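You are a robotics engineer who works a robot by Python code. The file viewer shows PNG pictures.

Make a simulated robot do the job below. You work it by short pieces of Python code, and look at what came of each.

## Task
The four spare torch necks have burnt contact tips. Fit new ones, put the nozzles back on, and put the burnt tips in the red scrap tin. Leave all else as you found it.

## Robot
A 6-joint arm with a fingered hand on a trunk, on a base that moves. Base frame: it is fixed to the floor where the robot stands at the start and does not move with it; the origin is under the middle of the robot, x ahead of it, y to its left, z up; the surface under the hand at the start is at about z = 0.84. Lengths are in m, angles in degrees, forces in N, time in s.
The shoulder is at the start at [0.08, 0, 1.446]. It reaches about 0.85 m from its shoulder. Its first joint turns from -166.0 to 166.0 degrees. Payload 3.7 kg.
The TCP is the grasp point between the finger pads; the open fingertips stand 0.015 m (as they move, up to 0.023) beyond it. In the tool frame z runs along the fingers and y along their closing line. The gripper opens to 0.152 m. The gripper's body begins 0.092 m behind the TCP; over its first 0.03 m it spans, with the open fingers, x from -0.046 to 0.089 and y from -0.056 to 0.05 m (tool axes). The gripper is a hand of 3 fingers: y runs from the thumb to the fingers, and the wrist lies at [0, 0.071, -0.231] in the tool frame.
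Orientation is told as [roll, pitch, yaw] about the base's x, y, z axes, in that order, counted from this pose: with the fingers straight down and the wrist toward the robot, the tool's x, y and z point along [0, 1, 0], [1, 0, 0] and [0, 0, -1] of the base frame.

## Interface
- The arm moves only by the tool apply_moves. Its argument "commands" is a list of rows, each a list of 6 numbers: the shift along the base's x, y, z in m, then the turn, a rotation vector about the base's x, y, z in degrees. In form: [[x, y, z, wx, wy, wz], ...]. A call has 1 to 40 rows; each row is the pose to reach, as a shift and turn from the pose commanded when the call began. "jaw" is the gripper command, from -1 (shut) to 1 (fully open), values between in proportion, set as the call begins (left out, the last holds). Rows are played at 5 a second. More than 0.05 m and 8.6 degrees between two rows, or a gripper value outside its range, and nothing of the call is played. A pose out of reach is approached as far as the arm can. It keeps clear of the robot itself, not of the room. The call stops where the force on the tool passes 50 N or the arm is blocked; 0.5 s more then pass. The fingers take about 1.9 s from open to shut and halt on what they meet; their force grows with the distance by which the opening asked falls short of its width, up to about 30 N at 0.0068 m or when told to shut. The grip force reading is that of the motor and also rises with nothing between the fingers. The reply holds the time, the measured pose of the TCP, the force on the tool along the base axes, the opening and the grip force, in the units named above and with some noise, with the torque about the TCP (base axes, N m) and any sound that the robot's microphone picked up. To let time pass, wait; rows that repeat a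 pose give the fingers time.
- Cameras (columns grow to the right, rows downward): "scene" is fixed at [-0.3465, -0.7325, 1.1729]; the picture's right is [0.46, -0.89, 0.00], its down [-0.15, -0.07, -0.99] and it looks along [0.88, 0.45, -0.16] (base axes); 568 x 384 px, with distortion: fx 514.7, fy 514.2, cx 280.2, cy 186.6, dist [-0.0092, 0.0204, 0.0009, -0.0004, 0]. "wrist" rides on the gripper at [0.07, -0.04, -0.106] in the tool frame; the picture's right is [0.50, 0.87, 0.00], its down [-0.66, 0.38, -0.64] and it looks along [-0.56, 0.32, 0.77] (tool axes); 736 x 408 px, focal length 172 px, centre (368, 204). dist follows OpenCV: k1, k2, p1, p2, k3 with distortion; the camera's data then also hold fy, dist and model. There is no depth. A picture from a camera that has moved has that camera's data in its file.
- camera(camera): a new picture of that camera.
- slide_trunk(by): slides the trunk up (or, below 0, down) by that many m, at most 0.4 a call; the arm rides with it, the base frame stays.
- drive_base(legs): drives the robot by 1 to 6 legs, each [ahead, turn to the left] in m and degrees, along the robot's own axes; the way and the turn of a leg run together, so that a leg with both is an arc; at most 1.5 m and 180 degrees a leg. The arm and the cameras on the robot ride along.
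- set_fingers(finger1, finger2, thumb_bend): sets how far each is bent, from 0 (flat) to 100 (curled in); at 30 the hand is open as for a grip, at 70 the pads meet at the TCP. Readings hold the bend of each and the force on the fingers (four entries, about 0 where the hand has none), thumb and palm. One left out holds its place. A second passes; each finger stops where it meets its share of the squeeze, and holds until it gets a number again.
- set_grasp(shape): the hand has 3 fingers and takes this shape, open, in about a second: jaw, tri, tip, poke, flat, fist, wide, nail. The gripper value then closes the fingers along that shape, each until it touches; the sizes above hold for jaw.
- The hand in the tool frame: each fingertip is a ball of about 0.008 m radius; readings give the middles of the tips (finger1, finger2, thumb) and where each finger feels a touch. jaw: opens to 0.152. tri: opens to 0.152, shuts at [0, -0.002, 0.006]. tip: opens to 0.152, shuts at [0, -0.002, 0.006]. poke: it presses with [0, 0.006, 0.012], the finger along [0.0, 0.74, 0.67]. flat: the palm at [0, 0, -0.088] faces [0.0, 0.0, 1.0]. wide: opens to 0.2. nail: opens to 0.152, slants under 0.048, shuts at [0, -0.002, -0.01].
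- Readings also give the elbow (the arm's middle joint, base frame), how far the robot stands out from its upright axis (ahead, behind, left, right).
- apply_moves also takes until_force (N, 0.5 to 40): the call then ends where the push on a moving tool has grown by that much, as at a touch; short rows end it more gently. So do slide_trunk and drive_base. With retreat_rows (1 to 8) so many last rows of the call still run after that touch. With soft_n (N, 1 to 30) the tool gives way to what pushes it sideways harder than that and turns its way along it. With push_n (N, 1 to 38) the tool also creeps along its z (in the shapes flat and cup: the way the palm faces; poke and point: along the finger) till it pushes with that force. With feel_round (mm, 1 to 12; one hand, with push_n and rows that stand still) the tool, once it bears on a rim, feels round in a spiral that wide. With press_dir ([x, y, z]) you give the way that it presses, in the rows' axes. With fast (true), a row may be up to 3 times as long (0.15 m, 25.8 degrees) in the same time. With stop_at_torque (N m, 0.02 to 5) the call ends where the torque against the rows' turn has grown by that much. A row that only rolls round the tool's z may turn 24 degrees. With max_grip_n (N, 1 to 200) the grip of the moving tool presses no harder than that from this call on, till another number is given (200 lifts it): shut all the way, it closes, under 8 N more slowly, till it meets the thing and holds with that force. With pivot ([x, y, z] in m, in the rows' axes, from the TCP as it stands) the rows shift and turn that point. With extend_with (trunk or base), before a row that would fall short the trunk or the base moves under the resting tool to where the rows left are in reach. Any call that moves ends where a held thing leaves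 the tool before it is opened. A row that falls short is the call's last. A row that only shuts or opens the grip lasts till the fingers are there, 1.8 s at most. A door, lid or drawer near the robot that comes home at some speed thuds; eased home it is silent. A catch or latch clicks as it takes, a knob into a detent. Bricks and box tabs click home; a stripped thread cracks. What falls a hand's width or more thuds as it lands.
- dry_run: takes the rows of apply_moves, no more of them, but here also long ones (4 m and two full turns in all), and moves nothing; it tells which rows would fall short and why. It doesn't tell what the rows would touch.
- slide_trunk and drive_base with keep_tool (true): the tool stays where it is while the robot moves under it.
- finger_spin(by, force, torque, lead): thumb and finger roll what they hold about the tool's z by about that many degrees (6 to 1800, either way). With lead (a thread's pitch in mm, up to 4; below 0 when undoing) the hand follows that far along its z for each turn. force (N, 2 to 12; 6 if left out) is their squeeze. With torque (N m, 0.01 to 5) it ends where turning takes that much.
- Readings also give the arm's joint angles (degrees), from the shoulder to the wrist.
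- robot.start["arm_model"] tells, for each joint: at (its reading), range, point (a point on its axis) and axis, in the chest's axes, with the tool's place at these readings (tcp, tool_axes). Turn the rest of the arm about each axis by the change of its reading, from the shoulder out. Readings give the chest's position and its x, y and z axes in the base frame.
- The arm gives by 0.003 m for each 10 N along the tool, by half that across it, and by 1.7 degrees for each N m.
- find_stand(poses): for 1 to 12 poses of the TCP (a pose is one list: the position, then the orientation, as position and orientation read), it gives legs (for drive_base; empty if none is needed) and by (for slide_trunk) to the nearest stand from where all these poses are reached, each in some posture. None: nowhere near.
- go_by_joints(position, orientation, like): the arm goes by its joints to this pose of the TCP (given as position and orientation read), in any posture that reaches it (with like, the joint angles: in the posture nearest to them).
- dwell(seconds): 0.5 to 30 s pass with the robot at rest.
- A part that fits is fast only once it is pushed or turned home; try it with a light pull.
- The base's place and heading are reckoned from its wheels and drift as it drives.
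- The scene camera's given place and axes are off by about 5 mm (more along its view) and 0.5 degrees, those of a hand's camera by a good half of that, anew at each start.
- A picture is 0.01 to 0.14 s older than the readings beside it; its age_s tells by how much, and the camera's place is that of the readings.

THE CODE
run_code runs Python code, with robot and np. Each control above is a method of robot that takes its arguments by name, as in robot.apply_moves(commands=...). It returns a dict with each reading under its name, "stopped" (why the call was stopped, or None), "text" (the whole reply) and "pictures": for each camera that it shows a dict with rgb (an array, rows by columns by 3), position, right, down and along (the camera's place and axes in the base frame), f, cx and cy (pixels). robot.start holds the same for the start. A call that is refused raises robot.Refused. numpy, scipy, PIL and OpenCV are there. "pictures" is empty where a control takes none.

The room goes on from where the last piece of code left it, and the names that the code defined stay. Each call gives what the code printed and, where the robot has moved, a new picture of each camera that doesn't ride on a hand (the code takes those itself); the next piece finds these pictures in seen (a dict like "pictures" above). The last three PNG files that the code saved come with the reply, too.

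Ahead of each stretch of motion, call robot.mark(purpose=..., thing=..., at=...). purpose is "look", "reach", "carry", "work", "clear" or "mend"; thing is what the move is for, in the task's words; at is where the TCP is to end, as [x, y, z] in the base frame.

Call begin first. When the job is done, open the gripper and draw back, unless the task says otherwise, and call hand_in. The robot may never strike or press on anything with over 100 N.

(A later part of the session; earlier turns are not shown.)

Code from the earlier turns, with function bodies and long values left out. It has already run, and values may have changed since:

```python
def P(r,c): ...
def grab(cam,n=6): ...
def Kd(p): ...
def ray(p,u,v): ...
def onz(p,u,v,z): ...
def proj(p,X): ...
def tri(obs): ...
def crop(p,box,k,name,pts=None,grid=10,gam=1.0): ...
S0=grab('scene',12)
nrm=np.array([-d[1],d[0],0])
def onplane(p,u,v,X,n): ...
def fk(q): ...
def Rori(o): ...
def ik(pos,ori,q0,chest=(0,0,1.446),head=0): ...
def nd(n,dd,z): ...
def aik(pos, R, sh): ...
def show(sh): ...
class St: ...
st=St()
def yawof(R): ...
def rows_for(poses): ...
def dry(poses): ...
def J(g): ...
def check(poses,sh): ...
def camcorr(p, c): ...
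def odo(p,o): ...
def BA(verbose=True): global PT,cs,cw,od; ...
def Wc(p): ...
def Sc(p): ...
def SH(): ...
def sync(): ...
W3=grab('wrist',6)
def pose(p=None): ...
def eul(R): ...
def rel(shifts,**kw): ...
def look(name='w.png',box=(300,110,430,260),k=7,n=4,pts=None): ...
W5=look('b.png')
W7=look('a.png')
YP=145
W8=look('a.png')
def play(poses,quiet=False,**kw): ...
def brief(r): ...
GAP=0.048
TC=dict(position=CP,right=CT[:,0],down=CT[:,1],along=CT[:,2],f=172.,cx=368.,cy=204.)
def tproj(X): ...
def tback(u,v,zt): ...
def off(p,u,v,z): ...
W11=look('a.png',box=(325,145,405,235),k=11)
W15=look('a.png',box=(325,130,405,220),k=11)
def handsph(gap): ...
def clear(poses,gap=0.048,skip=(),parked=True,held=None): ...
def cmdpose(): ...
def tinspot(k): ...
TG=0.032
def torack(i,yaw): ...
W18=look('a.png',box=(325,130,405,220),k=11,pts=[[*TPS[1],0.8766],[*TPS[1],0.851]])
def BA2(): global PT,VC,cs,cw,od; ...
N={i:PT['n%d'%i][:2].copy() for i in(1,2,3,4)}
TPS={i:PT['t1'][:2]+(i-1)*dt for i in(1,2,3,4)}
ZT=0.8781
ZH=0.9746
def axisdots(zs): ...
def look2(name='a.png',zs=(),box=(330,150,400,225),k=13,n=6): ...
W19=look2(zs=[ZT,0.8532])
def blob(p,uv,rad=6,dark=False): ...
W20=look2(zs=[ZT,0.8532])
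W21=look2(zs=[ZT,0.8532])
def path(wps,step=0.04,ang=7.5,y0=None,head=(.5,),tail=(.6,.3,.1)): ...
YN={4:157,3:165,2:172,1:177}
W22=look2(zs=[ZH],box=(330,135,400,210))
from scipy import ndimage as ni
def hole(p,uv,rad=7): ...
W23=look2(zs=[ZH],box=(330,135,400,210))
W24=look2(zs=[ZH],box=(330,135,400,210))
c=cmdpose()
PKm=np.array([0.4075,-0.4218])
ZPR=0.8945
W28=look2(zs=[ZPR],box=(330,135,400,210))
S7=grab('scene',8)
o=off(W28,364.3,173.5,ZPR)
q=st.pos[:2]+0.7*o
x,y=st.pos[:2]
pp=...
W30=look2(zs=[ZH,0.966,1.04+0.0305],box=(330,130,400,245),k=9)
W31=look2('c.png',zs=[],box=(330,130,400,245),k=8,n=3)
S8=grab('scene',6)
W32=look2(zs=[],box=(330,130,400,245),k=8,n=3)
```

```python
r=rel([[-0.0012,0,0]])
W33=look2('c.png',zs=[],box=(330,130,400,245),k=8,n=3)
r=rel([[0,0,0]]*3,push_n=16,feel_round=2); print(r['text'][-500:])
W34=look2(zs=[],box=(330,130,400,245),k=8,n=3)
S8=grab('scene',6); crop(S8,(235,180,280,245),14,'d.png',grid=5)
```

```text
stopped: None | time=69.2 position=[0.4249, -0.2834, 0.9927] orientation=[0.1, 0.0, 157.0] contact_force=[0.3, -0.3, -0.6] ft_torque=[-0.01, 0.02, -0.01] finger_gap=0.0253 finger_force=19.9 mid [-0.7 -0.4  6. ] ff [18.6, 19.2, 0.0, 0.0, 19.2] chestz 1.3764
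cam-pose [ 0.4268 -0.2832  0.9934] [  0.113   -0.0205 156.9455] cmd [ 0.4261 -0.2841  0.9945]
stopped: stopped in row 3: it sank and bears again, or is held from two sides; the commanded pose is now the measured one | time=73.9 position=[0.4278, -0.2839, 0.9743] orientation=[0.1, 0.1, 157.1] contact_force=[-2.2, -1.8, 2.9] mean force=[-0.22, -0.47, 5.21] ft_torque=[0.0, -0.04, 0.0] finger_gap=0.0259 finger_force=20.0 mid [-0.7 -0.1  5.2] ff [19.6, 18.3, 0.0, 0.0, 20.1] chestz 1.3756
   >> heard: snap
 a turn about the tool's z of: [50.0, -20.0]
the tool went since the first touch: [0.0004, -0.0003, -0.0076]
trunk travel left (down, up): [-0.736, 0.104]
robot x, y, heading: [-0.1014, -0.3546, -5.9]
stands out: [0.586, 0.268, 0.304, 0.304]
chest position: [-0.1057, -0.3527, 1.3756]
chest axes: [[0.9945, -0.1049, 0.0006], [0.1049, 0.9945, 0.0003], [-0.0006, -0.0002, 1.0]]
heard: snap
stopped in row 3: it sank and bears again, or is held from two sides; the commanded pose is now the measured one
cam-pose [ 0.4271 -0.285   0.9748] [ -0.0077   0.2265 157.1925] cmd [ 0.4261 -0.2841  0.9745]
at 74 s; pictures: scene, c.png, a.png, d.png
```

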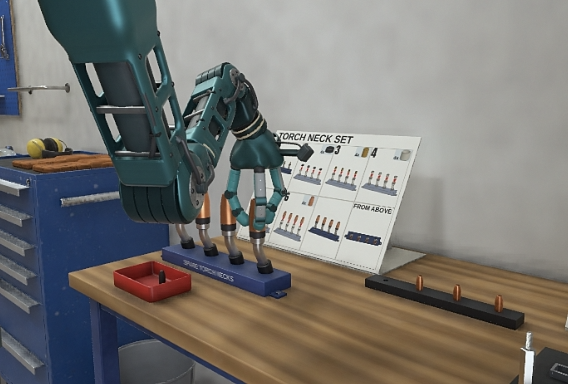

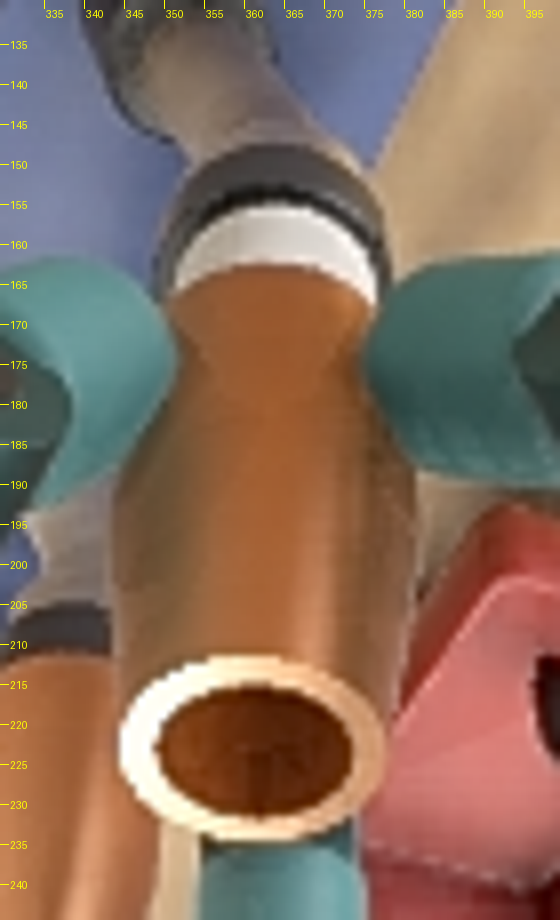

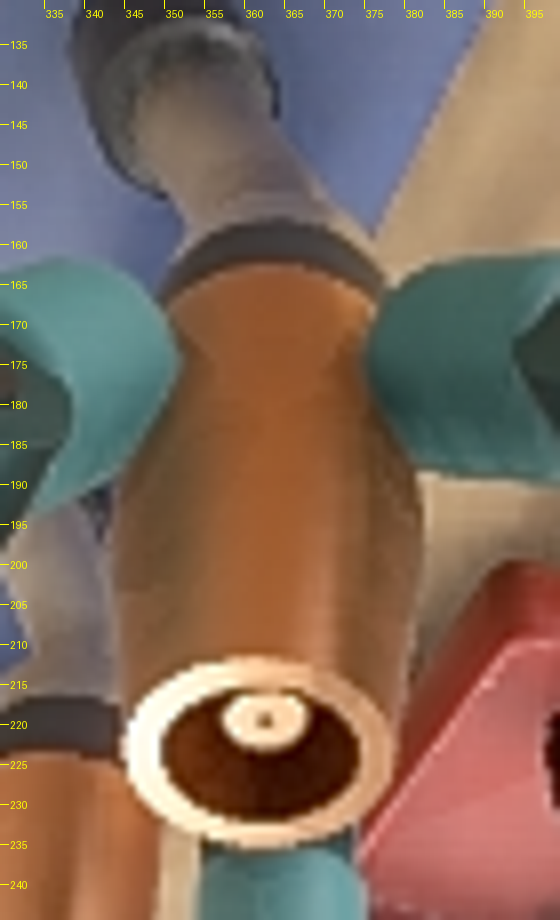

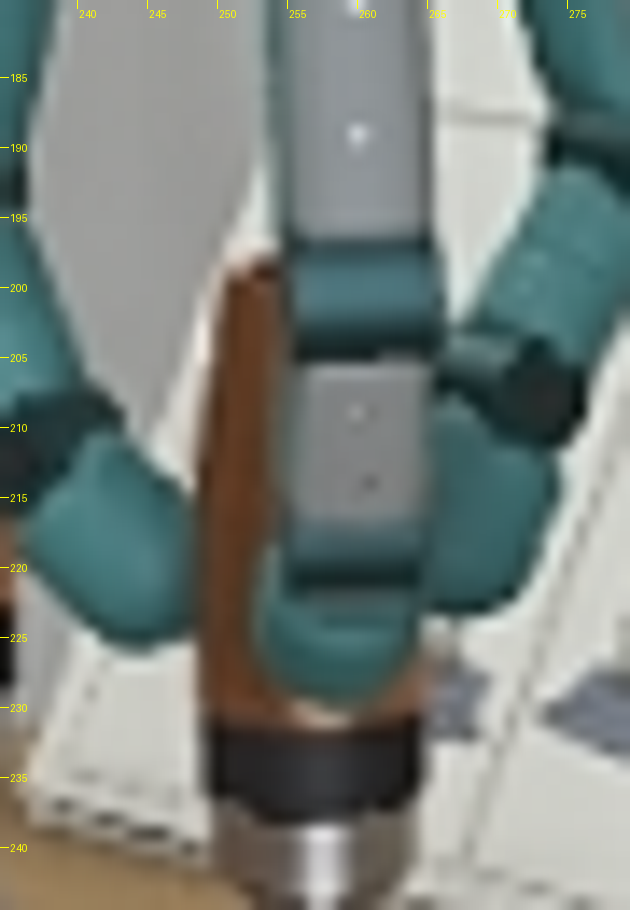

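```python
from scipy.optimize import minimize
def ztool(p,z): return (pose(p)[0][2]+st.last['position'][2])/2-z
def fitc(p,zt,rad,sign,arc=(0,360),ch=(1,1,1),c0=(0,0),span=0.006,dl=0.0008,clip=60):
    # circle about the tool axis direction, arc in degrees from the side facing the camera; sign +1: brighter outside
    I=p['rgb']@(np.array(ch)/np.sum(np.abs(ch))); a=np.radians(np.linspace(*arc,48)-30); E=np.stack([np.cos(a),np.sin(a),0*a],1); C=Wc(TC)
    def pj(X):
        X=X-C['position'];w=X@C['along'];return [204+172*(X@C['down'])/w,368+172*(X@C['right'])/w]
    def sc(c):
        B=np.array([c[0],c[1],zt]); g=sign*(ni.map_coordinates(I,pj(B+E*(rad+dl)),order=1)-ni.map_coordinates(I,pj(B+E*(rad-dl)),order=1))
        return -np.mean(clip*np.tanh(g/clip))
    G=[(c0[0]+x,c0[1]+y) for x in np.arange(-span,span+1e-9,.0005) for y in np.arange(-span,span+1e-9,.0005)]
    g=min(G,key=sc); s=minimize(lambda c:sc(c/1000),np.array(g)*1000,method='Nelder-Mead',options=dict(initial_simplex=np.array(g)*1000+[[0,0],[.3,0],[0,.3]],xatol=.01,fatol=.01))
    return s.x/1000,round(-s.fun,1)
def toW(c): return (st.R@np.array([c[0],c[1],0]))[:2]
EC=np.array([np.cos(np.radians(-30)),np.sin(np.radians(-30))]);ER=np.array([0.5,0.866])
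def cr(c): return np.round([c@ER*1000,c@EC*1000],2)   # (right, toward camera) mm
for nm,q,z in(('W3',W3,1.0285-1.0052),('W5',W5,-0.0305),('W28',W28,0.9222-ZPR),('W30',W30,-0.0305)):
    print(nm,[(rr,cr(f[0]),f[1]) for rr in(0.0072,0.0078,0.0084) for f in[fitc(q,z,rr,1)]])
for nm,q,z in(('W7',W7,.9848),('W8',W8,1.0445),('W11',W11,.989),('W15',W15,1.0323),('W22',W22,1.0284),('W23',W23,1.0064),('W24',W24,.9938),('W30',W30,1.0385),('W31',W31,1.0008),('W32',W32,.9945),('W33',W33,.993)):
    f=fitc(q,z-0.9475,0.0123,-1,arc=(-50,50),ch=(0,0,1),clip=150); print(nm,'ceramic',cr(f[0]),f[1],end=' ')
    if nm in('W15','W22'): f=fitc(q,z-ZH,0.0045,1,ch=(1,1,0),clip=150);print('hole',cr(f[0]),f[1],end='')
    if nm in('W31','W32','W33'): f=fitc(q,0.0265,0.0148,1,arc=(-45,45),ch=(0,0,1),clip=150);print('noz',cr(f[0]),f[1],end='')
    print()
robot.mark(purpose='clear',thing='nozzle of torch neck 4',at=[*N[4],1.03])
r=play([(st.pos,st.R)],jaw=J(GAP),quiet=True)
st.pos=cmdpose(); st.R=Rori(st.last['orientation'])
def short(i,mm):
    v=N[i]-SH()[:2];v/=np.linalg.norm(v); return N[i]+np.array([v[1],-v[0]])*mm/1000
robot.mark(purpose='reach',thing='nozzle of torch neck 3',at=[*N[3],0.974])
x,y=st.pos[:2]
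pp=path([[x,y,1.018,157],[(x+N[3][0])/2,(y+N[3][1])/2,1.043,161],[*short(3,2),1.028,YN[3]]],head=(.3,.6));clear(pp,GAP,skip=['n4','n3'],parked=False)
r=play(pp)
W=look2(zs=[1.0052],box=(330,135,400,210),k=10);f=fitc(W,ztool(W,1.0052),0.0078,1);print(cr(f[0]),f[1],toW(f[0]))
```

```text
W3 [(0.0072, array([1.35, 1.77]), np.float64(58.2)), (0.0078, array([1.34, 1.76]), np.float64(59.7)), (0.0084, array([1.27, 1.74]), np.float64(58.6))]
W5 [(0.0072, array([ 0.32, -1.56]), np.float64(52.6)), (0.0078, array([ 0.37, -1.68]), np.float64(59.1)), (0.0084, array([ 0.15, -1.75]), np.float64(57.8))]
W28 [(0.0072, array([0.2 , 2.02]), np.float64(48.0)), (0.0078, array([0.08, 1.91]), np.float64(53.2)), (0.0084, array([-0.12,  1.91]), np.float64(48.7))]
W30 [(0.0072, array([-0.86, -1.13]), np.float64(54.0)), (0.0078, array([-0.84, -1.11]), np.float64(58.6)), (0.0084, array([-1.08, -1.05]), np.float64(56.4))]
W7 ceramic [-0.68 -1.51] 100.6 
W8 ceramic [ 0.15 -1.71] 102.9 
W11 ceramic [ 1.02 -0.91] 103.3 
W15 ceramic [ 2.94 -2.31] 103.9 hole [ 2.6  -2.27] 113.7
W22 ceramic [1.53 0.52] 105.3 hole [1.48 0.49] 111.3
W23 ceramic [-0.69 -2.66] 106.5 
W24 ceramic [ 0.15 -1.9 ] 102.9 
W30 ceramic [-0.27 -1.43] 100.6 
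W31 ceramic [-0.34 -1.02] 104.5 noz [-0.55 -0.58] 91.8
W32 ceramic [ 1.33 -0.44] 106.2 noz [-0.53 -1.08] 83.1
W33 ceramic [-0.47 -0.59] 111.0 noz [-0.63 -0.98] 95.0
7 rows clear {'n2': 0.037} {'D': 0.457, 'th': 102.227, 'q7': 154.057}
stopped: None | time=76.9 position=[0.4529, -0.2083, 1.0284] orientation=[0.0, 0.1, 165.0] contact_force=[0.2, 0.7, 1.1] ft_torque=[-0.04, -0.02, -0.04] finger_gap=0.0491 finger_force=0.0 mid [-0.1 -0.2  6. ] ff [0.0, 0.1, 0.0, 0.0, 0.1] chestz 1.3763
cam-pose [ 0.4548 -0.209   1.0292] [ -0.1621   0.0213 165.023 ] cmd [ 0.4516 -0.2093  1.028 ]
[ 2.72 -3.  ] 59.4 [-0.0034  0.0022]
at 77 s; pictures: scene, a.png
```

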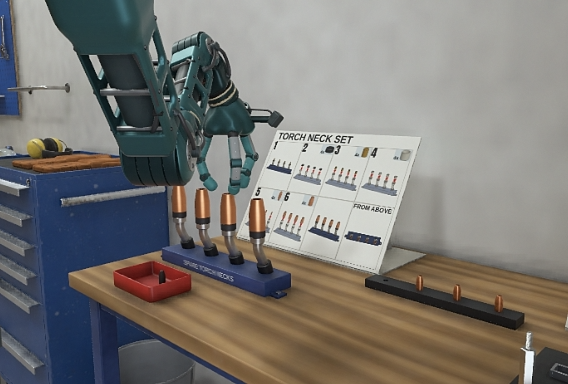

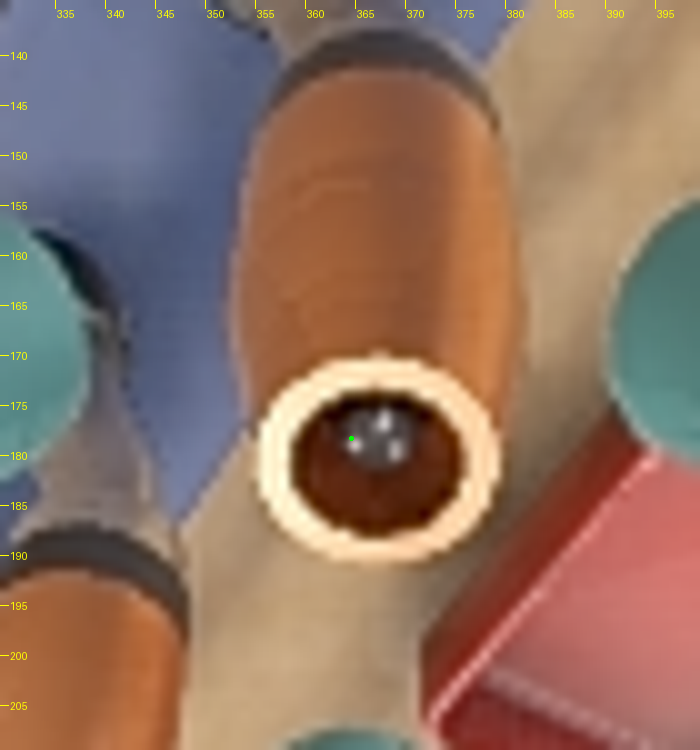

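```python
REF=-0.001*EC
def meas(): return (np.array(st.last['position'])+pose()[0])/2
def down(o,z,step=0.025):
    # descend with the sideways correction spread over the first part
    a=st.pos.copy();h=a[2]-z; n=max(1,int(np.ceil(h/step-0.65))); w=np.r_[np.ones(n),.5,.15]; s=np.cumsum(w)/w.sum()
    return [(np.array([*(a[:2]+o*min(1,t/0.85)),a[2]-h*t]),st.R) for t in s]
def nozzle_off(i,o):
    r=play(down(o,0.9742))
    p=grab('wrist',3);f=fitc(p,ztool(p,1.0052),0.0078,1);print('at grip',cr(f[0]),f[1])
    assert np.linalg.norm(f[0]-REF)<0.003
    r=rel([[0,0,0]],jaw=-1,max_grip_n=20); assert r['finger_gap']>0.02
    gz=meas()[2]
    robot.mark(purpose='work',thing='nozzle of torch neck %d'%i,at=[*N[i],1.045])
    r=rel([[0,0,z] for z in(.003,.006,.009,.014,.026,.044,.060,.070)]); assert r['stopped'] is None and r['finger_gap']>0.02
    return gz
def park(i,gz):
    robot.mark(purpose='carry',thing='nozzle of torch neck %d'%i,at=[*PKm,0.863])
    x,y=st.pos[:2];Y=yawof(st.R); zp=gz-0.1108
    wp=[]
    if i<3: wp.append([*(N[3]-nrm[:2]*0.005),1.052,163])
    wp+=[[*(N[4]-nrm[:2]*0.003),1.05,156],[0.413,-0.375,1.005,148],[*PKm,0.915,YP],[*PKm,zp+0.007,YP]]
    pp=path(wp,step=0.045);clear(pp,0.03,skip=['n%d'%i],parked=False,held=[(0,0,0.016,0.017)])
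    r=play(pp); assert r['stopped'] is None
    r=rel([[0,0,-0.004],[0,0,-0.008],[0,0,-0.012]],until_force=2.5); assert r['stopped']
    global PKa,PKz; m=meas();PKa=m[:2];PKz=m[2];print('parked at',m)
gz=nozzle_off(3,toW(f[0]-REF))
look2(zs=[ZH],box=(330,130,400,245),k=7,n=2)
```

```text
stopped: None | time=77.9 position=[0.4484, -0.2083, 0.9742] orientation=[0.0, 0.0, 164.9] contact_force=[-0.1, -0.4, -0.3] ft_torque=[0.0, -0.04, -0.01] finger_gap=0.0491 finger_force=0.0 mid [-0.1 -0.2  6. ] ff [0.1, 0.1, 0.0, 0.0, 0.0] chestz 1.3763
at grip [-1.79 -2.58] 58.4
stopped: None | time=79.4 position=[0.4483, -0.2084, 0.9747] orientation=[0.0, 0.1, 164.9] contact_force=[-1.7, 0.2, 0.8] mean force=[0.04, 0.1, 0.02] ft_torque=[-0.05, -0.02, 0.01] finger_gap=0.0279 finger_force=9.4 mid [-1.5 -0.5  6.5] ff [1.5, 0.5, 0.0, 0.0, 0.1] chestz 1.3763
stopped: None | time=81.4 position=[0.447, -0.2073, 1.0438] orientation=[-0.1, 0.1, 164.9] contact_force=[0.6, -0.4, -0.4] ft_torque=[-0.02, 0.01, 0.0] finger_gap=0.0269 finger_force=19.9 mid [-1.3 -1.1  5.2] ff [15.8, 18.4, 0.0, 0.0, 17.2] chestz 1.3763
   >> heard: pop
cam-pose [ 0.4489 -0.2087  1.0436] [ -0.1433   0.1252 164.9856] cmd [ 0.4485 -0.2081  1.0442]
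at 81 s; pictures: scene, a.png
```

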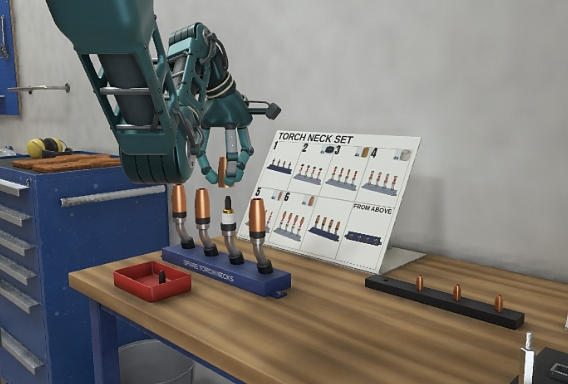

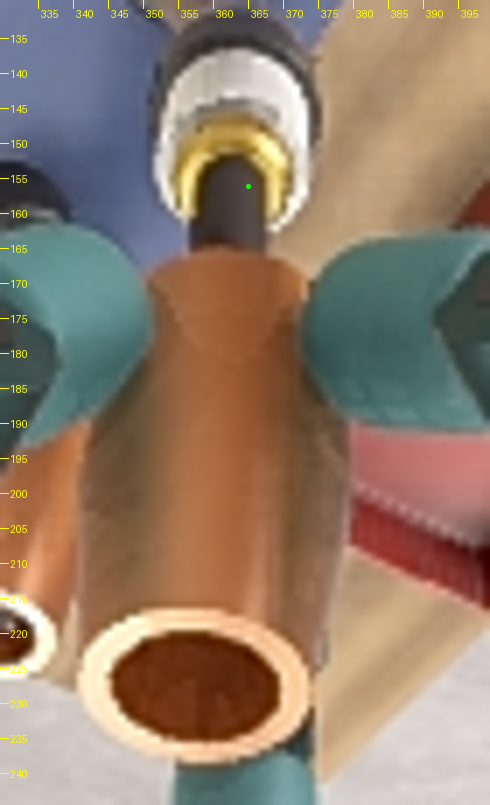

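```python
park(3,gz)
look2('b.png',box=(330,130,400,245),k=6,n=2)
def to_old(i):
    robot.mark(purpose='clear',thing='nozzle of torch neck %d'%i,at=[*PKm,0.925])
    r=play([(st.pos,st.R)],jaw=J(GAP),quiet=True); st.pos=cmdpose()
    robot.mark(purpose='reach',thing='burnt contact tip of neck %d'%i,at=[*N[i],0.994])
    x,y=st.pos[:2]; wp=[[x,y,0.925,YP],[0.414,-0.385,1.0,148],[*N[4],1.042,156]]
    if i<3: wp.append([*N[i+1],1.045,YN[i+1]])
    q=short(i,1.2); wp+=[[*(q+0.12*(N[i+1]-N[i])),1.043,YN[i]-1],[*q,1.021,YN[i]]]
    pp=path(wp,step=0.045);clear(pp,GAP,skip=['n%d'%i,'park']); r=play(pp); assert r['stopped'] is None
    W=look2(zs=[ZH,0.9998],box=(330,135,400,210),k=10); f=cer(W); print('ceramic',cr(f[0]),f[1]); return f
def cer(W): return fitc(W,ztool(W,0.9475),0.0123,-1,arc=(-50,50),ch=(0,0,1),clip=150)
f=to_old(3)
```

```text
10 rows clear {'n4': 0.008} {'D': 0.463, 'th': 105.97, 'q7': 155.527}
stopped: None | time=83.9 position=[0.409, -0.4214, 0.8705] orientation=[0.3, 0.1, 145.2] contact_force=[-0.4, -1.0, -1.1] ft_torque=[0.02, 0.04, 0.01] finger_gap=0.0275 finger_force=20.6 mid [-1.3 -0.4  5.5] ff [14.8, 19.7, 0.0, 0.0, 18.6] chestz 1.3763
stopped: stopped in row 3: the force on the tool changed by as much as was asked; the commanded pose now lies on the row's line, as far along as the tool got | time=85.3 position=[0.4079, -0.4222, 0.8615] orientation=[0.2, 0.1, 145.2] contact_force=[0.5, -0.4, 0.7] ft_torque=[0.02, 0.0, -0.01] finger_gap=0.0276 finger_force=20.0 mid [-1.3 -0.4  5.5] ff [14.9, 20.5, 0.0, 0.0, 18.9] chestz 1.3763
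parked at [ 0.4084 -0.4225  0.862 ]
cam-pose [ 0.4089 -0.4228  0.8626] [  0.1307   0.0825 145.2401] cmd [ 0.4075 -0.4218  0.862 ]
11 rows clear {'n2': 0.034, 'n4': 0.011} {'D': 0.459, 'th': 104.422, 'q7': 155.762}
stopped: None | time=89.3 position=[0.4504, -0.2079, 1.0204] orientation=[0.0, -0.1, 164.8] contact_force=[0.2, -0.7, 0.4] ft_torque=[0.0, 0.02, -0.01] finger_gap=0.0485 finger_force=0.0 mid [0.3 0.2 6.3] ff [0.0, 0.1, 0.0, 0.0, 0.0] chestz 1.3763
cam-pose [ 0.4526 -0.2094  1.0201] [ -0.0791  -0.1121 164.8769] cmd [ 0.4514 -0.2086  1.021 ]
ceramic [ 0.39 -1.86] 102.2
at 89 s; pictures: scene, b.png, a.png
```

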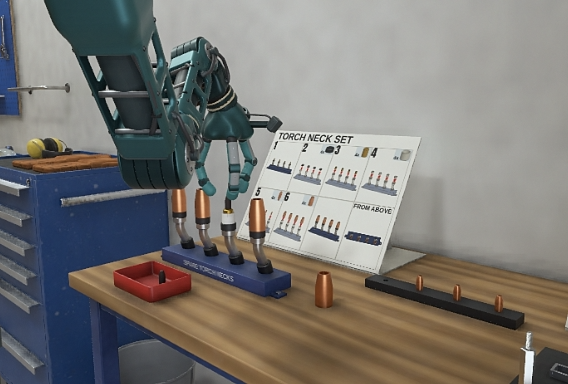

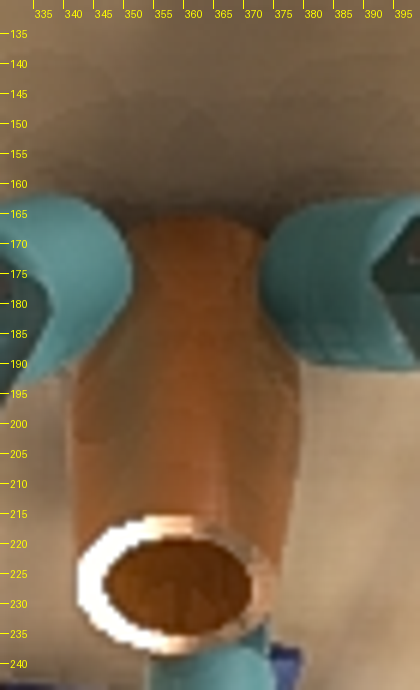

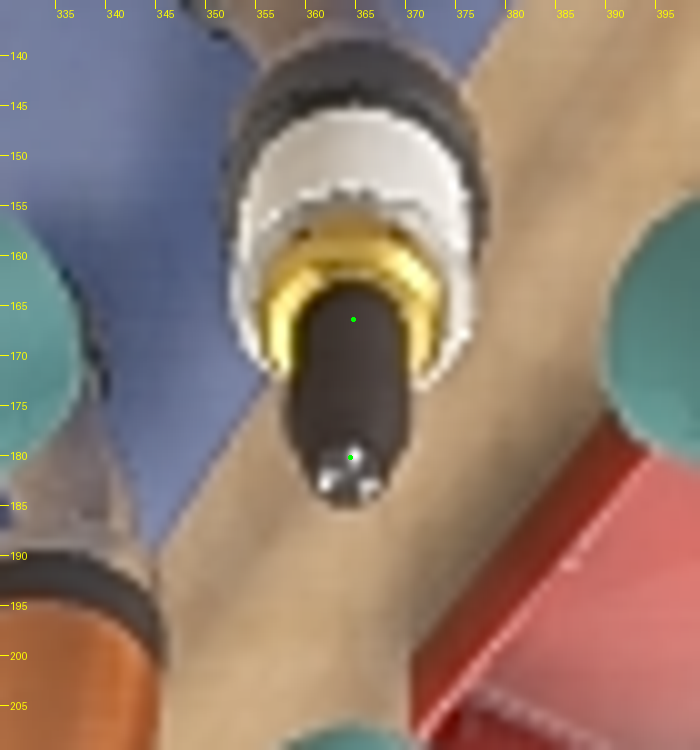

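```python
def old_out(i,o,k):
    r=play(down(o,0.9948),jaw=J(TG),quiet=True)
    f=cer(grab('wrist',3));print('at grip',cr(f[0]),f[1]); assert np.linalg.norm(f[0]-REF)<0.003
    r=rel([[0,0,0]]*2,jaw=-1,max_grip_n=10); assert r['finger_gap']>0.005
    q=tinspot(k); robot.mark(purpose='carry',thing='burnt contact tip of neck %d'%i,at=[*q,0.874])
    x,y=st.pos[:2];Y=yawof(st.R)
    r=rel([[0,0,z] for z in(.003,.008,.018,.030)])
    p=look2('b.png',box=(330,135,400,210),k=8,n=2); assert r['stopped'] is None and r['finger_gap']>0.005
    return q
def to_tin(i,q):
    x,y=st.pos[:2];Y=yawof(st.R);a=np.array([x,y]);
    pp=path([[*(a+0.3*(q-a)),1.035,Y-1],[*(a+0.85*(q-a)),0.985,(Y+2*155)/3],[*q,0.915,155],[*q,0.874,155]],step=0.045);clear(pp,0.012,skip=['n%d'%i])
    r=play(pp); assert r['stopped'] is None
    robot.mark(purpose='clear',thing='burnt contact tip of neck %d'%i,at=[*q,0.91])
    r=play([(st.pos,st.R)],jaw=J(TG))
    look('a.png',box=(260,80,470,290),k=4,n=2)
q=old_out(3,toW(f[0]-REF)*0.7,1); to_tin(3,q)
```

```text
at grip [ 0.93 -2.02] 101.1
stopped: None | time=92.1 position=[0.4512, -0.2078, 0.9927] orientation=[0.0, -0.1, 164.8] contact_force=[-0.4, 0.6, 0.1] mean force=[-0.12, 0.13, 0.26] ft_torque=[0.01, 0.01, -0.02] finger_gap=0.0061 finger_force=7.0 mid [-0.5  0.1  6.4] ff [6.1, 6.9, 0.0, 0.0, 7.0] chestz 1.3763
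stopped: None | time=93.3 position=[0.4514, -0.2067, 1.0251] orientation=[0.0, 0.0, 164.8] contact_force=[0.0, -0.1, -0.3] ft_torque=[0.03, 0.0, -0.02] finger_gap=0.0065 finger_force=7.0 mid [-0.5  0.1  6.4] ff [6.4, 7.0, 0.2, 0.0, 7.0] chestz 1.3763
cam-pose [ 0.4525 -0.2088  1.0263] [ -0.1592  -0.0643 164.8435] cmd [ 0.451  -0.208   1.0248]
9 rows clear {'n2': 0.046, 'n4': 0.051} {'D': 0.493, 'th': 103.66, 'q7': 151.036}
stopped: None | time=95.5 position=[0.3466, -0.1172, 0.8727] orientation=[0.0, -0.1, 155.0] contact_force=[-0.2, 0.3, 0.1] ft_torque=[0.01, -0.02, -0.02] finger_gap=0.0071 finger_force=9.6 mid [-0.4  0.3  5.7] ff [9.0, 10.3, 0.0, 0.1, 9.8] chestz 1.3763
stopped: None | time=96.9 position=[0.3465, -0.1173, 0.8731] orientation=[0.0, -0.1, 155.0] contact_force=[-0.2, -1.3, 0.1] mean force=[-0.19, 0.06, -0.11] ft_torque=[-0.02, 0.01, 0.01] finger_gap=0.0314 finger_force=0.0 mid [-0.2  0.1  6.1] ff [0.0, 0.0, 0.1, 0.0, 0.0] chestz 1.3763
cam-pose [ 0.3481 -0.1179  0.8737] [ -0.0761  -0.1181 155.0822] cmd [ 0.3455 -0.1156  0.874 ]
at 97 s; pictures: scene, b.png, a.png
```

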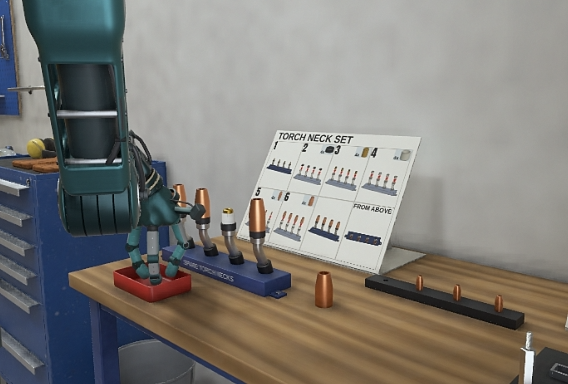

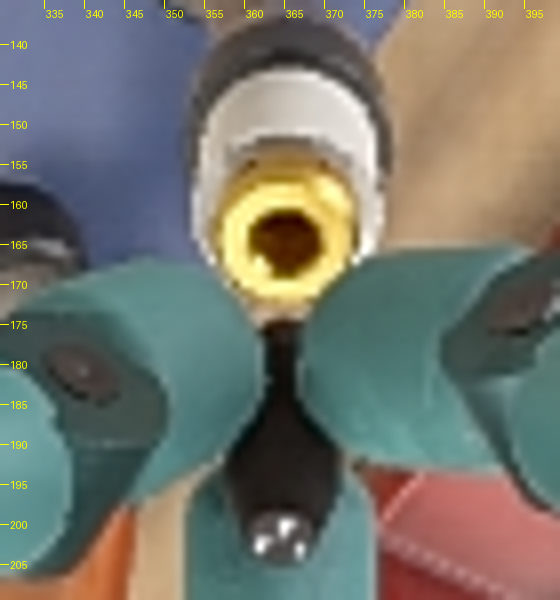

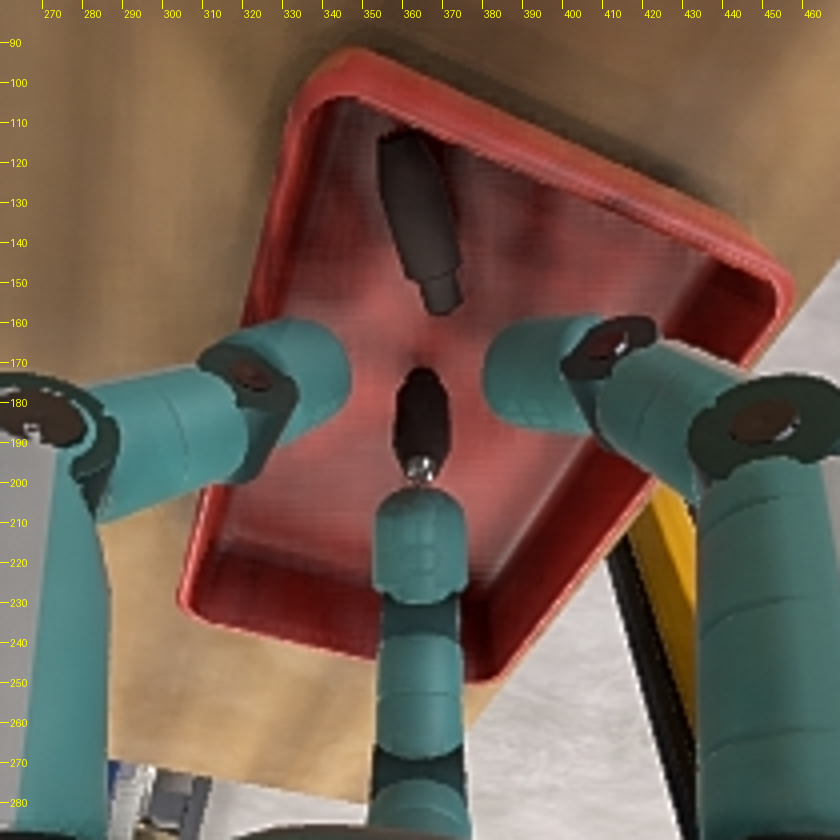

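```python
YT={2:135,3:130,4:126}
def to_rack(j):
    robot.mark(purpose='reach',thing='new contact tip',at=[*TPS[j],0.8727])
    v=TPS[j]-SH()[:2];v/=np.linalg.norm(v); q=TPS[j]+np.array([-v[1],v[0]])*0.002+v*0.001
    x,y=st.pos[:2];yaw=YT[j]
    pp=path([[x,y,0.91,155],[x-0.002,min(y-0.04,-0.16),0.965,154],[0.342,-0.27,1.0,151],[0.39,-0.40,0.985,144],[q[0]-0.018,q[1]+0.025,0.935,yaw+1.5],[*q,0.90,yaw]],step=0.045);clear(pp,TG)
    r=play(pp); assert r['stopped'] is None
    W=look2(zs=[ZT,0.8532],box=(330,135,400,210),k=10); f=tiptop(W); print('tip',cr(f[0]),f[1]); return f
def tiptop(W,z=None): return fitc(W,ztool(W,ZT) if z is None else z,0.0033,-1,ch=(0,1,1),dl=0.0009,clip=80,span=0.007)
for nm,q,z in(('W18',W18,.8994-ZT),('W19',W19,.8721-ZT),('W20',W20,.8724-ZT),('W21',W21,.8722-ZT),('W22',W22,.8722-ZT),('W24',W24,.8722-ZT)):
    f=tiptop(q,z);print(nm,cr(f[0]),f[1])
f=to_rack(2)
```

```text
W18 [-4.05 -4.37] 32.4
W19 [0.87 3.23] 58.6
W20 [0.53 0.02] 45.9
W21 [ 0.04 -0.8 ] 40.1
W22 [-0.18 -1.16] 75.7
W24 [-0.14 -1.39] 75.2
16 rows clear {'n2': 0.051, 'n3': 0.037, 'n4': 0.032} {'D': 0.564, 'th': 107.817, 'q7': 154.501}
stopped: None | time=100.5 position=[0.5141, -0.5563, 0.9002] orientation=[0.1, -0.3, 135.1] contact_force=[0.2, 0.6, -0.3] ft_torque=[0.05, 0.03, 0.01] finger_gap=0.0314 finger_force=0.1 mid [-0.2  0.1  6.1] ff [0.0, 0.1, 0.0, 0.1, 0.1] chestz 1.3763
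cam-pose [ 0.5149 -0.5571  0.9001] [  0.0468  -0.4234 135.2016] cmd [ 0.5142 -0.5555  0.9   ]
tip [1.96 1.05] 46.5
at 100 s; pictures: scene, a.png
```

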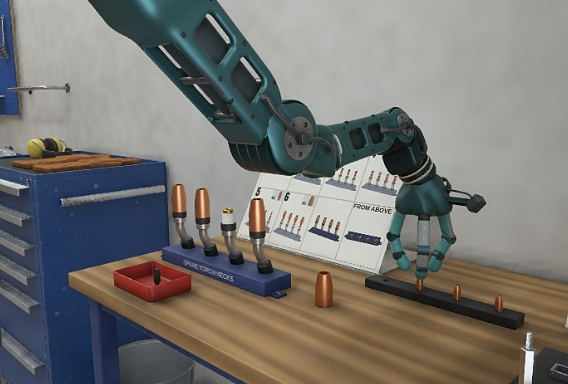

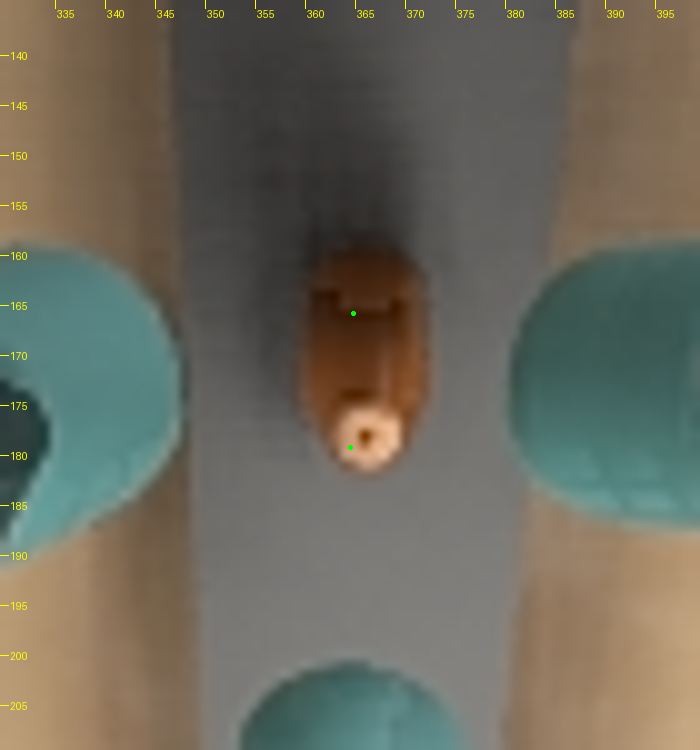

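```python
REFT=0.0001*ER-0.0006*EC
r=play(down(toW(f[0]-REFT)*0.85,0.8727))
W=look2(zs=[ZT,0.8532],k=10); f=tiptop(W); print('tip',cr(f[0]),f[1],cr(f[0]-REFT))
```

```text
stopped: None | time=101.3 position=[0.5122, -0.5566, 0.8734] orientation=[0.1, -0.3, 135.1] contact_force=[0.5, -0.1, -0.3] ft_torque=[-0.01, -0.02, 0.0] finger_gap=0.0314 finger_force=0.0 mid [-0.2  0.1  6.1] ff [0.1, 0.0, 0.0, 0.0, 0.1] chestz 1.3763
cam-pose [ 0.5142 -0.5571  0.8741] [  0.0135  -0.2253 135.2443] cmd [ 0.5123 -0.5565  0.8727]
tip [0.93 0.34] 51.9 [0.83 0.94]
at 101 s; pictures: scene, a.png
```

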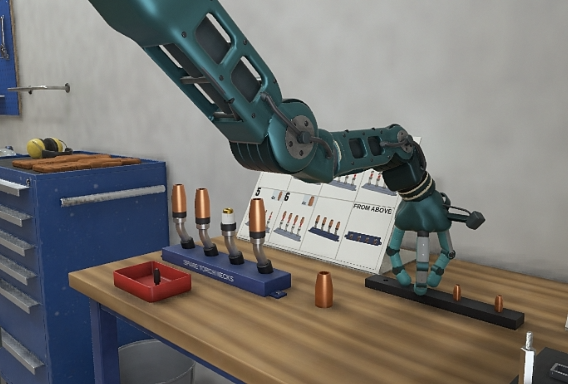

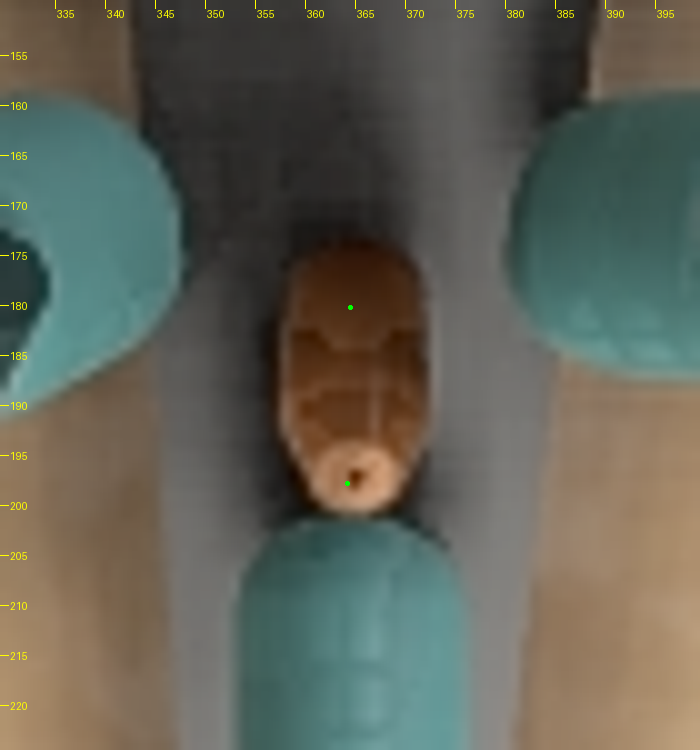

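```python
def take_new(o,dz=0):
    global ZG
    r=rel([[*o,dz]]*3,jaw=-1,max_grip_n=7)
    if r['finger_force']<3: r=rel([[0,0,0]])
    ZG=meas()[2]; W=look2('c.png',zs=[ZT,0.8532],k=7); f=tiptop(W); print('held tip',cr(f[0]),f[1],'ZG',ZG); assert r['finger_gap']>0.005
def to_neck(i,j):
    robot.mark(purpose='carry',thing='new contact tip',at=[*N[i],0.994])
    x,y=st.pos[:2];Y=yawof(st.R); q=short(i,2.2)
    wp=[[x,y,0.89,Y],[x-0.012,y+0.03,0.955,Y+3],[0.47,-0.40,1.04,148],[*(N[4]+nrm[:2]*0.02),1.06,156]]
    if i<3: wp.append([*(N[i+1]+nrm[:2]*0.008),1.06,YN[i+1]])
    wp+=[[*(q+0.14*(N[i+1]-N[i])),1.052,YN[i]-1],[*q,1.028,YN[i]]]
    pp=path(wp,step=0.045,head=(.15,.35,.7));clear(pp,0.012,skip=['n%d'%i],held=[(0,0,0.022,0.006)])
    r=play(pp,max_grip_n=12); assert r['stopped'] is None and r['finger_gap']>0.005
    return seatlook(i)
NS={4:(256,215),3:(228,208),2:(202,203),1:(178,198)}
def seatlook(i,k=10):
    W=look2(zs=[ZH],box=(330,135,400,210),k=k); f=cer(W); t=tiptop(W,ZG-ZT); print('ceramic',cr(f[0]),f[1],'tip top',cr(t[0]),t[1])
    global SS; SS=grab('scene',8); u,v=NS[i]; crop(SS,(u-20,v-30,u+20,v+20),18,'b.png',grid=5,pts=proj(Sc(S0),[[*N[i],z] for z in(ZH,ZH+.013,ZH+.026)]))
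    return f,t
take_new(toW(f[0]-REFT)*0.8,-0.001)
f,t=to_neck(3,2)
```

```text
stopped: None | time=102.4 position=[0.5129, -0.5574, 0.874] orientation=[0.0, -0.1, 135.2] contact_force=[0.8, -0.9, 1.2] mean force=[-0.05, -0.39, 0.86] ft_torque=[0.0, -0.02, -0.04] finger_gap=0.0026 finger_force=2.5 mid [0.4 0.9 7.3] ff [1.2, 2.7, 0.0, 0.0, 2.7] chestz 1.3764
stopped: None | time=103.0 position=[0.5118, -0.5569, 0.8722] orientation=[0.1, -0.2, 135.2] contact_force=[0.6, -0.8, 0.6] mean force=[0.54, -0.15, 0.2] ft_torque=[0.0, -0.06, 0.0] finger_gap=0.006 finger_force=4.7 mid [-0.1  0.4  6.5] ff [4.5, 6.0, 0.0, 0.0, 5.7] chestz 1.3763
cam-pose [ 0.5126 -0.5585  0.8733] [ -0.0387  -0.2535 135.1737] cmd [ 0.5115 -0.557   0.8717]
held tip [ 1.57 -1.73] 55.6 ZG 0.872762657803482
15 rows clear {'n2': 0.049, 'n4': 0.029} {'D': 0.572, 'th': 104.41, 'q7': 157.386}
stopped: None | time=106.5 position=[0.4511, -0.2102, 1.0284] orientation=[0.0, 0.0, 164.8] contact_force=[-0.9, -0.3, -1.6] ft_torque=[0.0, 0.01, -0.01] finger_gap=0.0059 finger_force=12.3 mid [-0.8  0.5  5.9] ff [10.1, 10.9, 0.0, 0.1, 11.0] chestz 1.3763
cam-pose [ 0.4536 -0.2106  1.0287] [ -0.0882   0.0249 164.8133] cmd [ 0.4517 -0.2095  1.028 ]
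ceramic [ 1.05 -4.17] 96.9 tip top [ 1.03 -2.12] 61.2
at 106 s; pictures: scene, c.png, a.png, b.png
```

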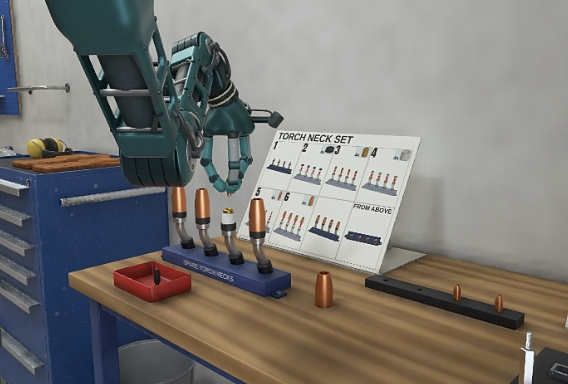

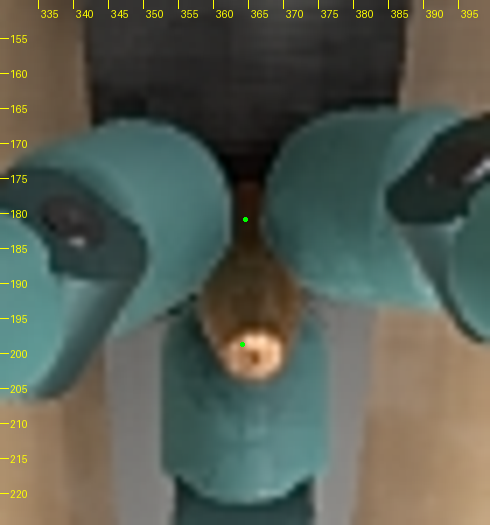

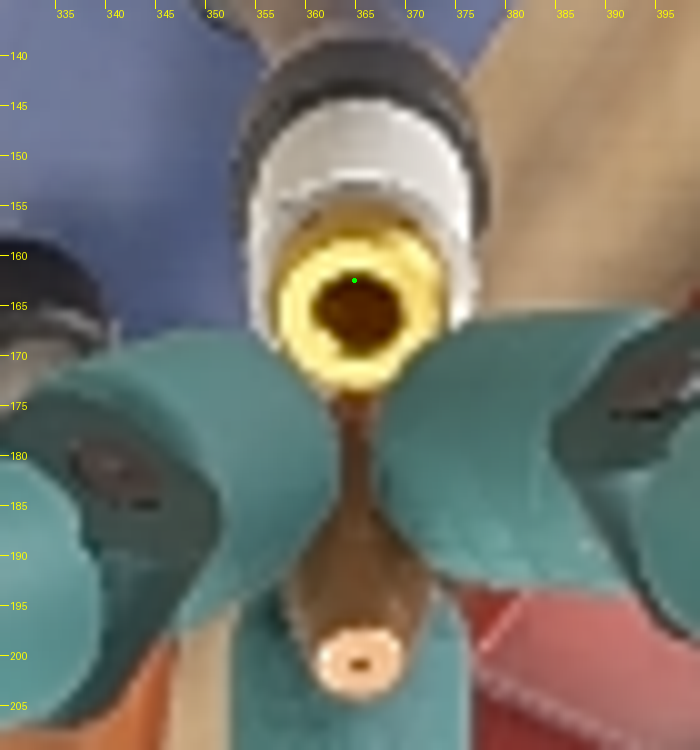

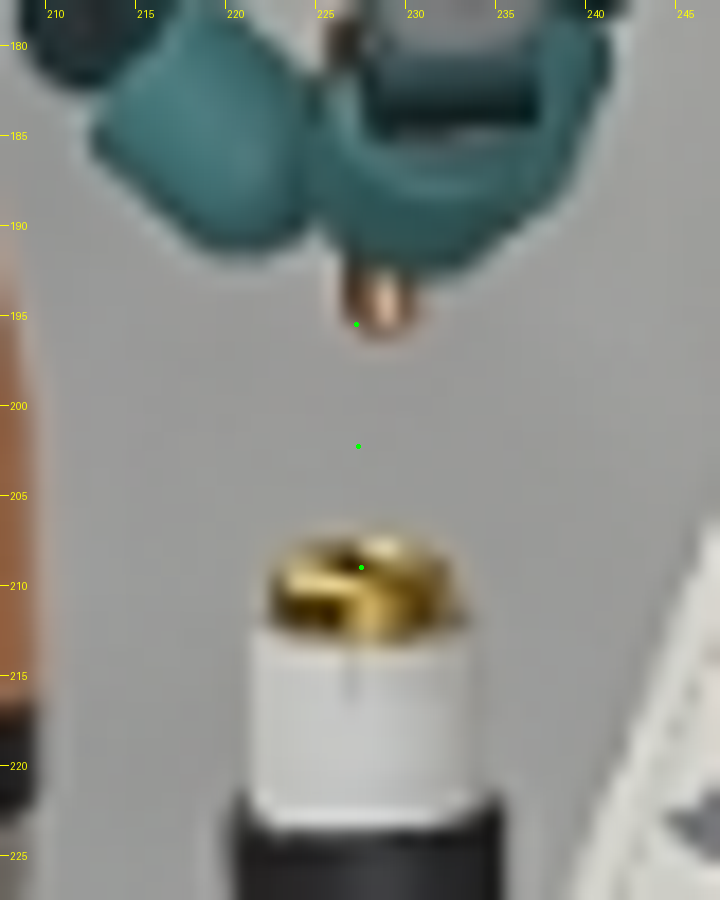

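```python
o=toW(0.0009*ER-0.0025*EC);print(o)
r=play(down(o,1.006,step=0.012))
f,t=seatlook(3)
```

```text
[-0.0015  0.0022]
stopped: None | time=107.6 position=[0.4496, -0.2069, 1.0069] orientation=[-0.1, 0.0, 164.8] contact_force=[0.1, 0.5, -0.4] ft_torque=[0.0, -0.02, -0.02] finger_gap=0.0059 finger_force=11.9 mid [-0.8  0.5  5.9] ff [10.1, 11.0, 0.0, 0.0, 11.0] chestz 1.3763
cam-pose [ 0.4516 -0.2076  1.0076] [ -0.1833  -0.0229 164.8647] cmd [ 0.4502 -0.2073  1.006 ]
ceramic [ 0.31 -2.  ] 99.0 tip top [ 1.02 -2.12] 62.0
at 108 s; pictures: scene, a.png, b.png
```

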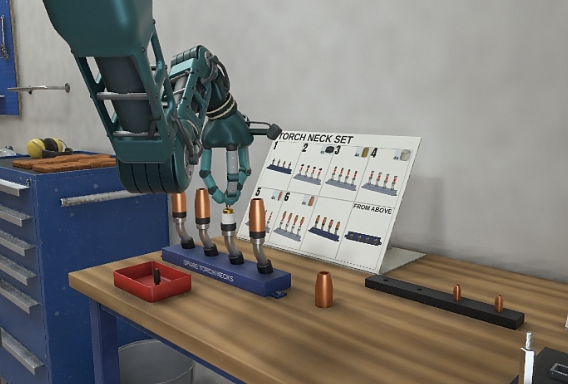

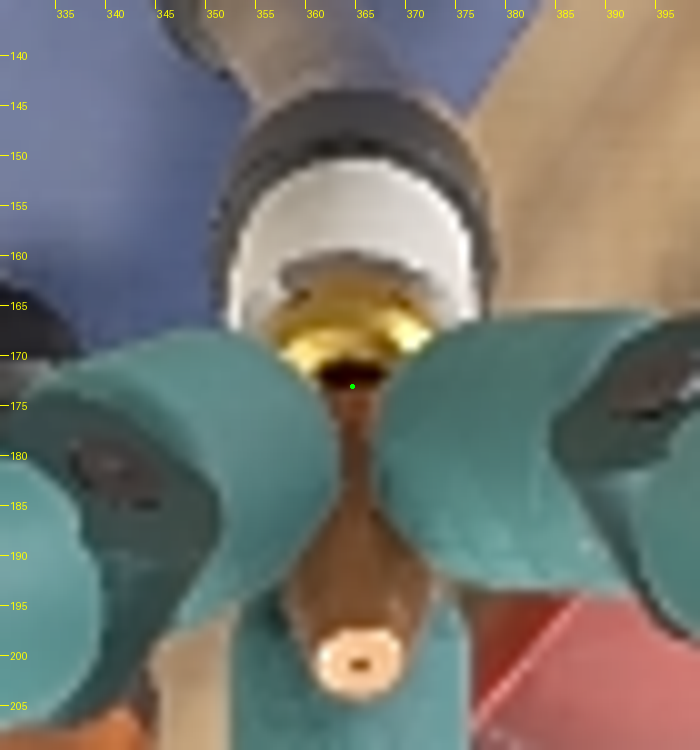

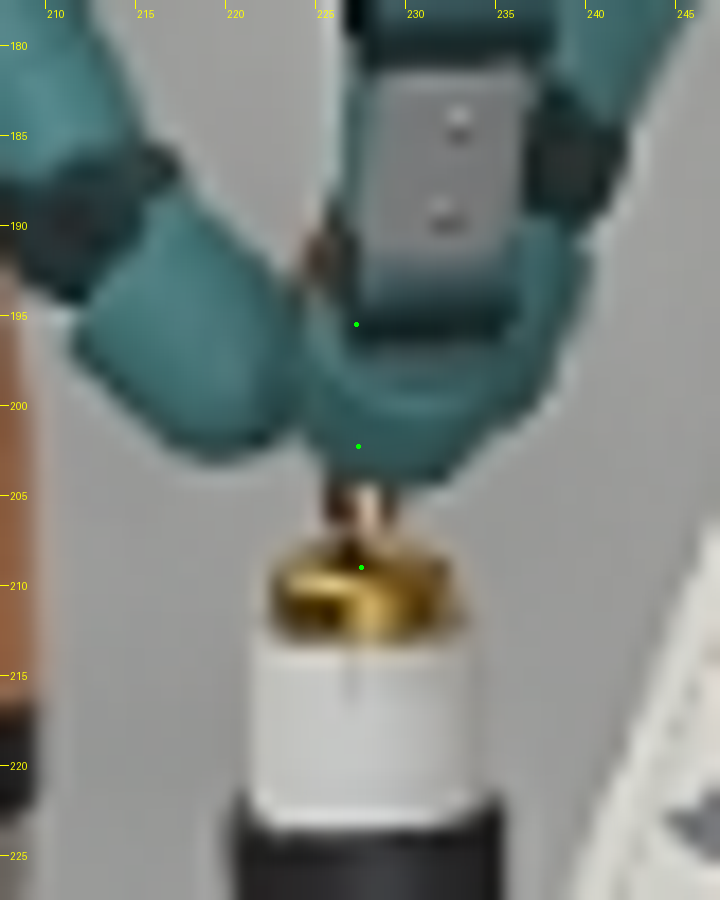

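```python
def seat(i,o=(0,0)):
    robot.mark(purpose='work',thing='new contact tip in neck %d'%i,at=[*N[i],0.994])
    zs=ZH+ZG-0.8532; h=st.pos[2]-zs+0.005; n=int(np.ceil(h/0.0035))
    r=rel([[*(np.array(o)*min(1,(k+1)/1.0)),-h*(k+1)/n] for k in range(n)],until_force=6)
    m=meas(); print('seat expected',zs,'got',m[2]); return m[2]-zs
def to_parked(i):
    robot.mark(purpose='clear',thing='new contact tip in neck %d'%i,at=[*N[i],1.03])
    r=play([(st.pos,st.R)],jaw=J(GAP),quiet=True); st.pos=cmdpose()
    look2('c.png',zs=[ZH,0.9998],box=(330,135,400,215),k=7,n=3)
    robot.mark(purpose='reach',thing='nozzle of torch neck %d'%i,at=[*PKm,0.863])
    x,y=st.pos[:2]; Y=yawof(st.R); wp=[[x,y,1.018,Y],[*(N[i]+0.4*(N[i+1]-N[i])),1.046,Y-3]]
    if i<2: wp.append([*N[3],1.05,163])
    wp+=[[*N[4],1.05,156],[0.414,-0.375,1.01,148],[PKa[0],PKa[1]+0.006,0.95,YP+.5],[PKa[0],PKa[1]+0.001,0.92,YP]]
    pp=path(wp,step=0.045,head=(.3,.6));clear(pp,GAP,skip=['n%d'%i,'park']); r=play(pp); assert r['stopped'] is None
    W=look2(zs=[ZPR],box=(330,135,400,210),k=8); f=fitc(W,ztool(W,ZPR),0.0078,1); print('parked nozzle',cr(f[0]),f[1])
    SS=grab('scene',6); u,v=NS[i]; crop(SS,(u-20,v-30,u+20,v+20),12,'b.png',grid=5,pts=proj(Sc(S0),[[*N[i],z] for z in(ZH,0.9998)]))
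    return f
e=seat(3,toW(-0.0003*EC))
if abs(e)<0.002: f=to_parked(3)
else: seatlook(3)
```

```text
stopped: stopped in row 5: the force on the tool changed by as much as was asked; the commanded pose now lies on the row's line, as far along as the tool got | time=109.4 position=[0.4522, -0.2072, 0.9941] orientation=[-0.1, 0.0, 164.8] contact_force=[-1.1, -1.0, 0.0] ft_torque=[0.01, 0.04, 0.02] finger_gap=0.0058 finger_force=12.2 mid [-0.5  0.6  5.9] ff [11.7, 12.4, 0.0, 0.1, 11.6] chestz 1.3763
seat expected 0.9941626578034819 got 0.9941330708907765
cam-pose [ 0.4522 -0.2069  0.9925] [ -0.1125   0.0275 164.7839] cmd [ 0.4503 -0.2073  0.9925]
11 rows clear {'n2': 0.028, 'n4': 0.017} {'D': 0.462, 'th': 105.731, 'q7': 155.531}
stopped: None | time=113.5 position=[0.4072, -0.4217, 0.9196] orientation=[-0.1, 0.0, 145.2] contact_force=[0.2, 0.1, 0.2] ft_torque=[0.04, 0.0, -0.01] finger_gap=0.0483 finger_force=0.1 mid [0.3 0.7 5.9] ff [0.1, 0.0, 0.0, 0.1, 0.0] chestz 1.3763
cam-pose [ 0.4092 -0.424   0.9215] [ -0.144   -0.1119 145.2401] cmd [ 0.4084 -0.4215  0.92  ]
parked nozzle [-2.57 -1.83] 53.3
at 113 s; pictures: scene, c.png, a.png, b.png
```

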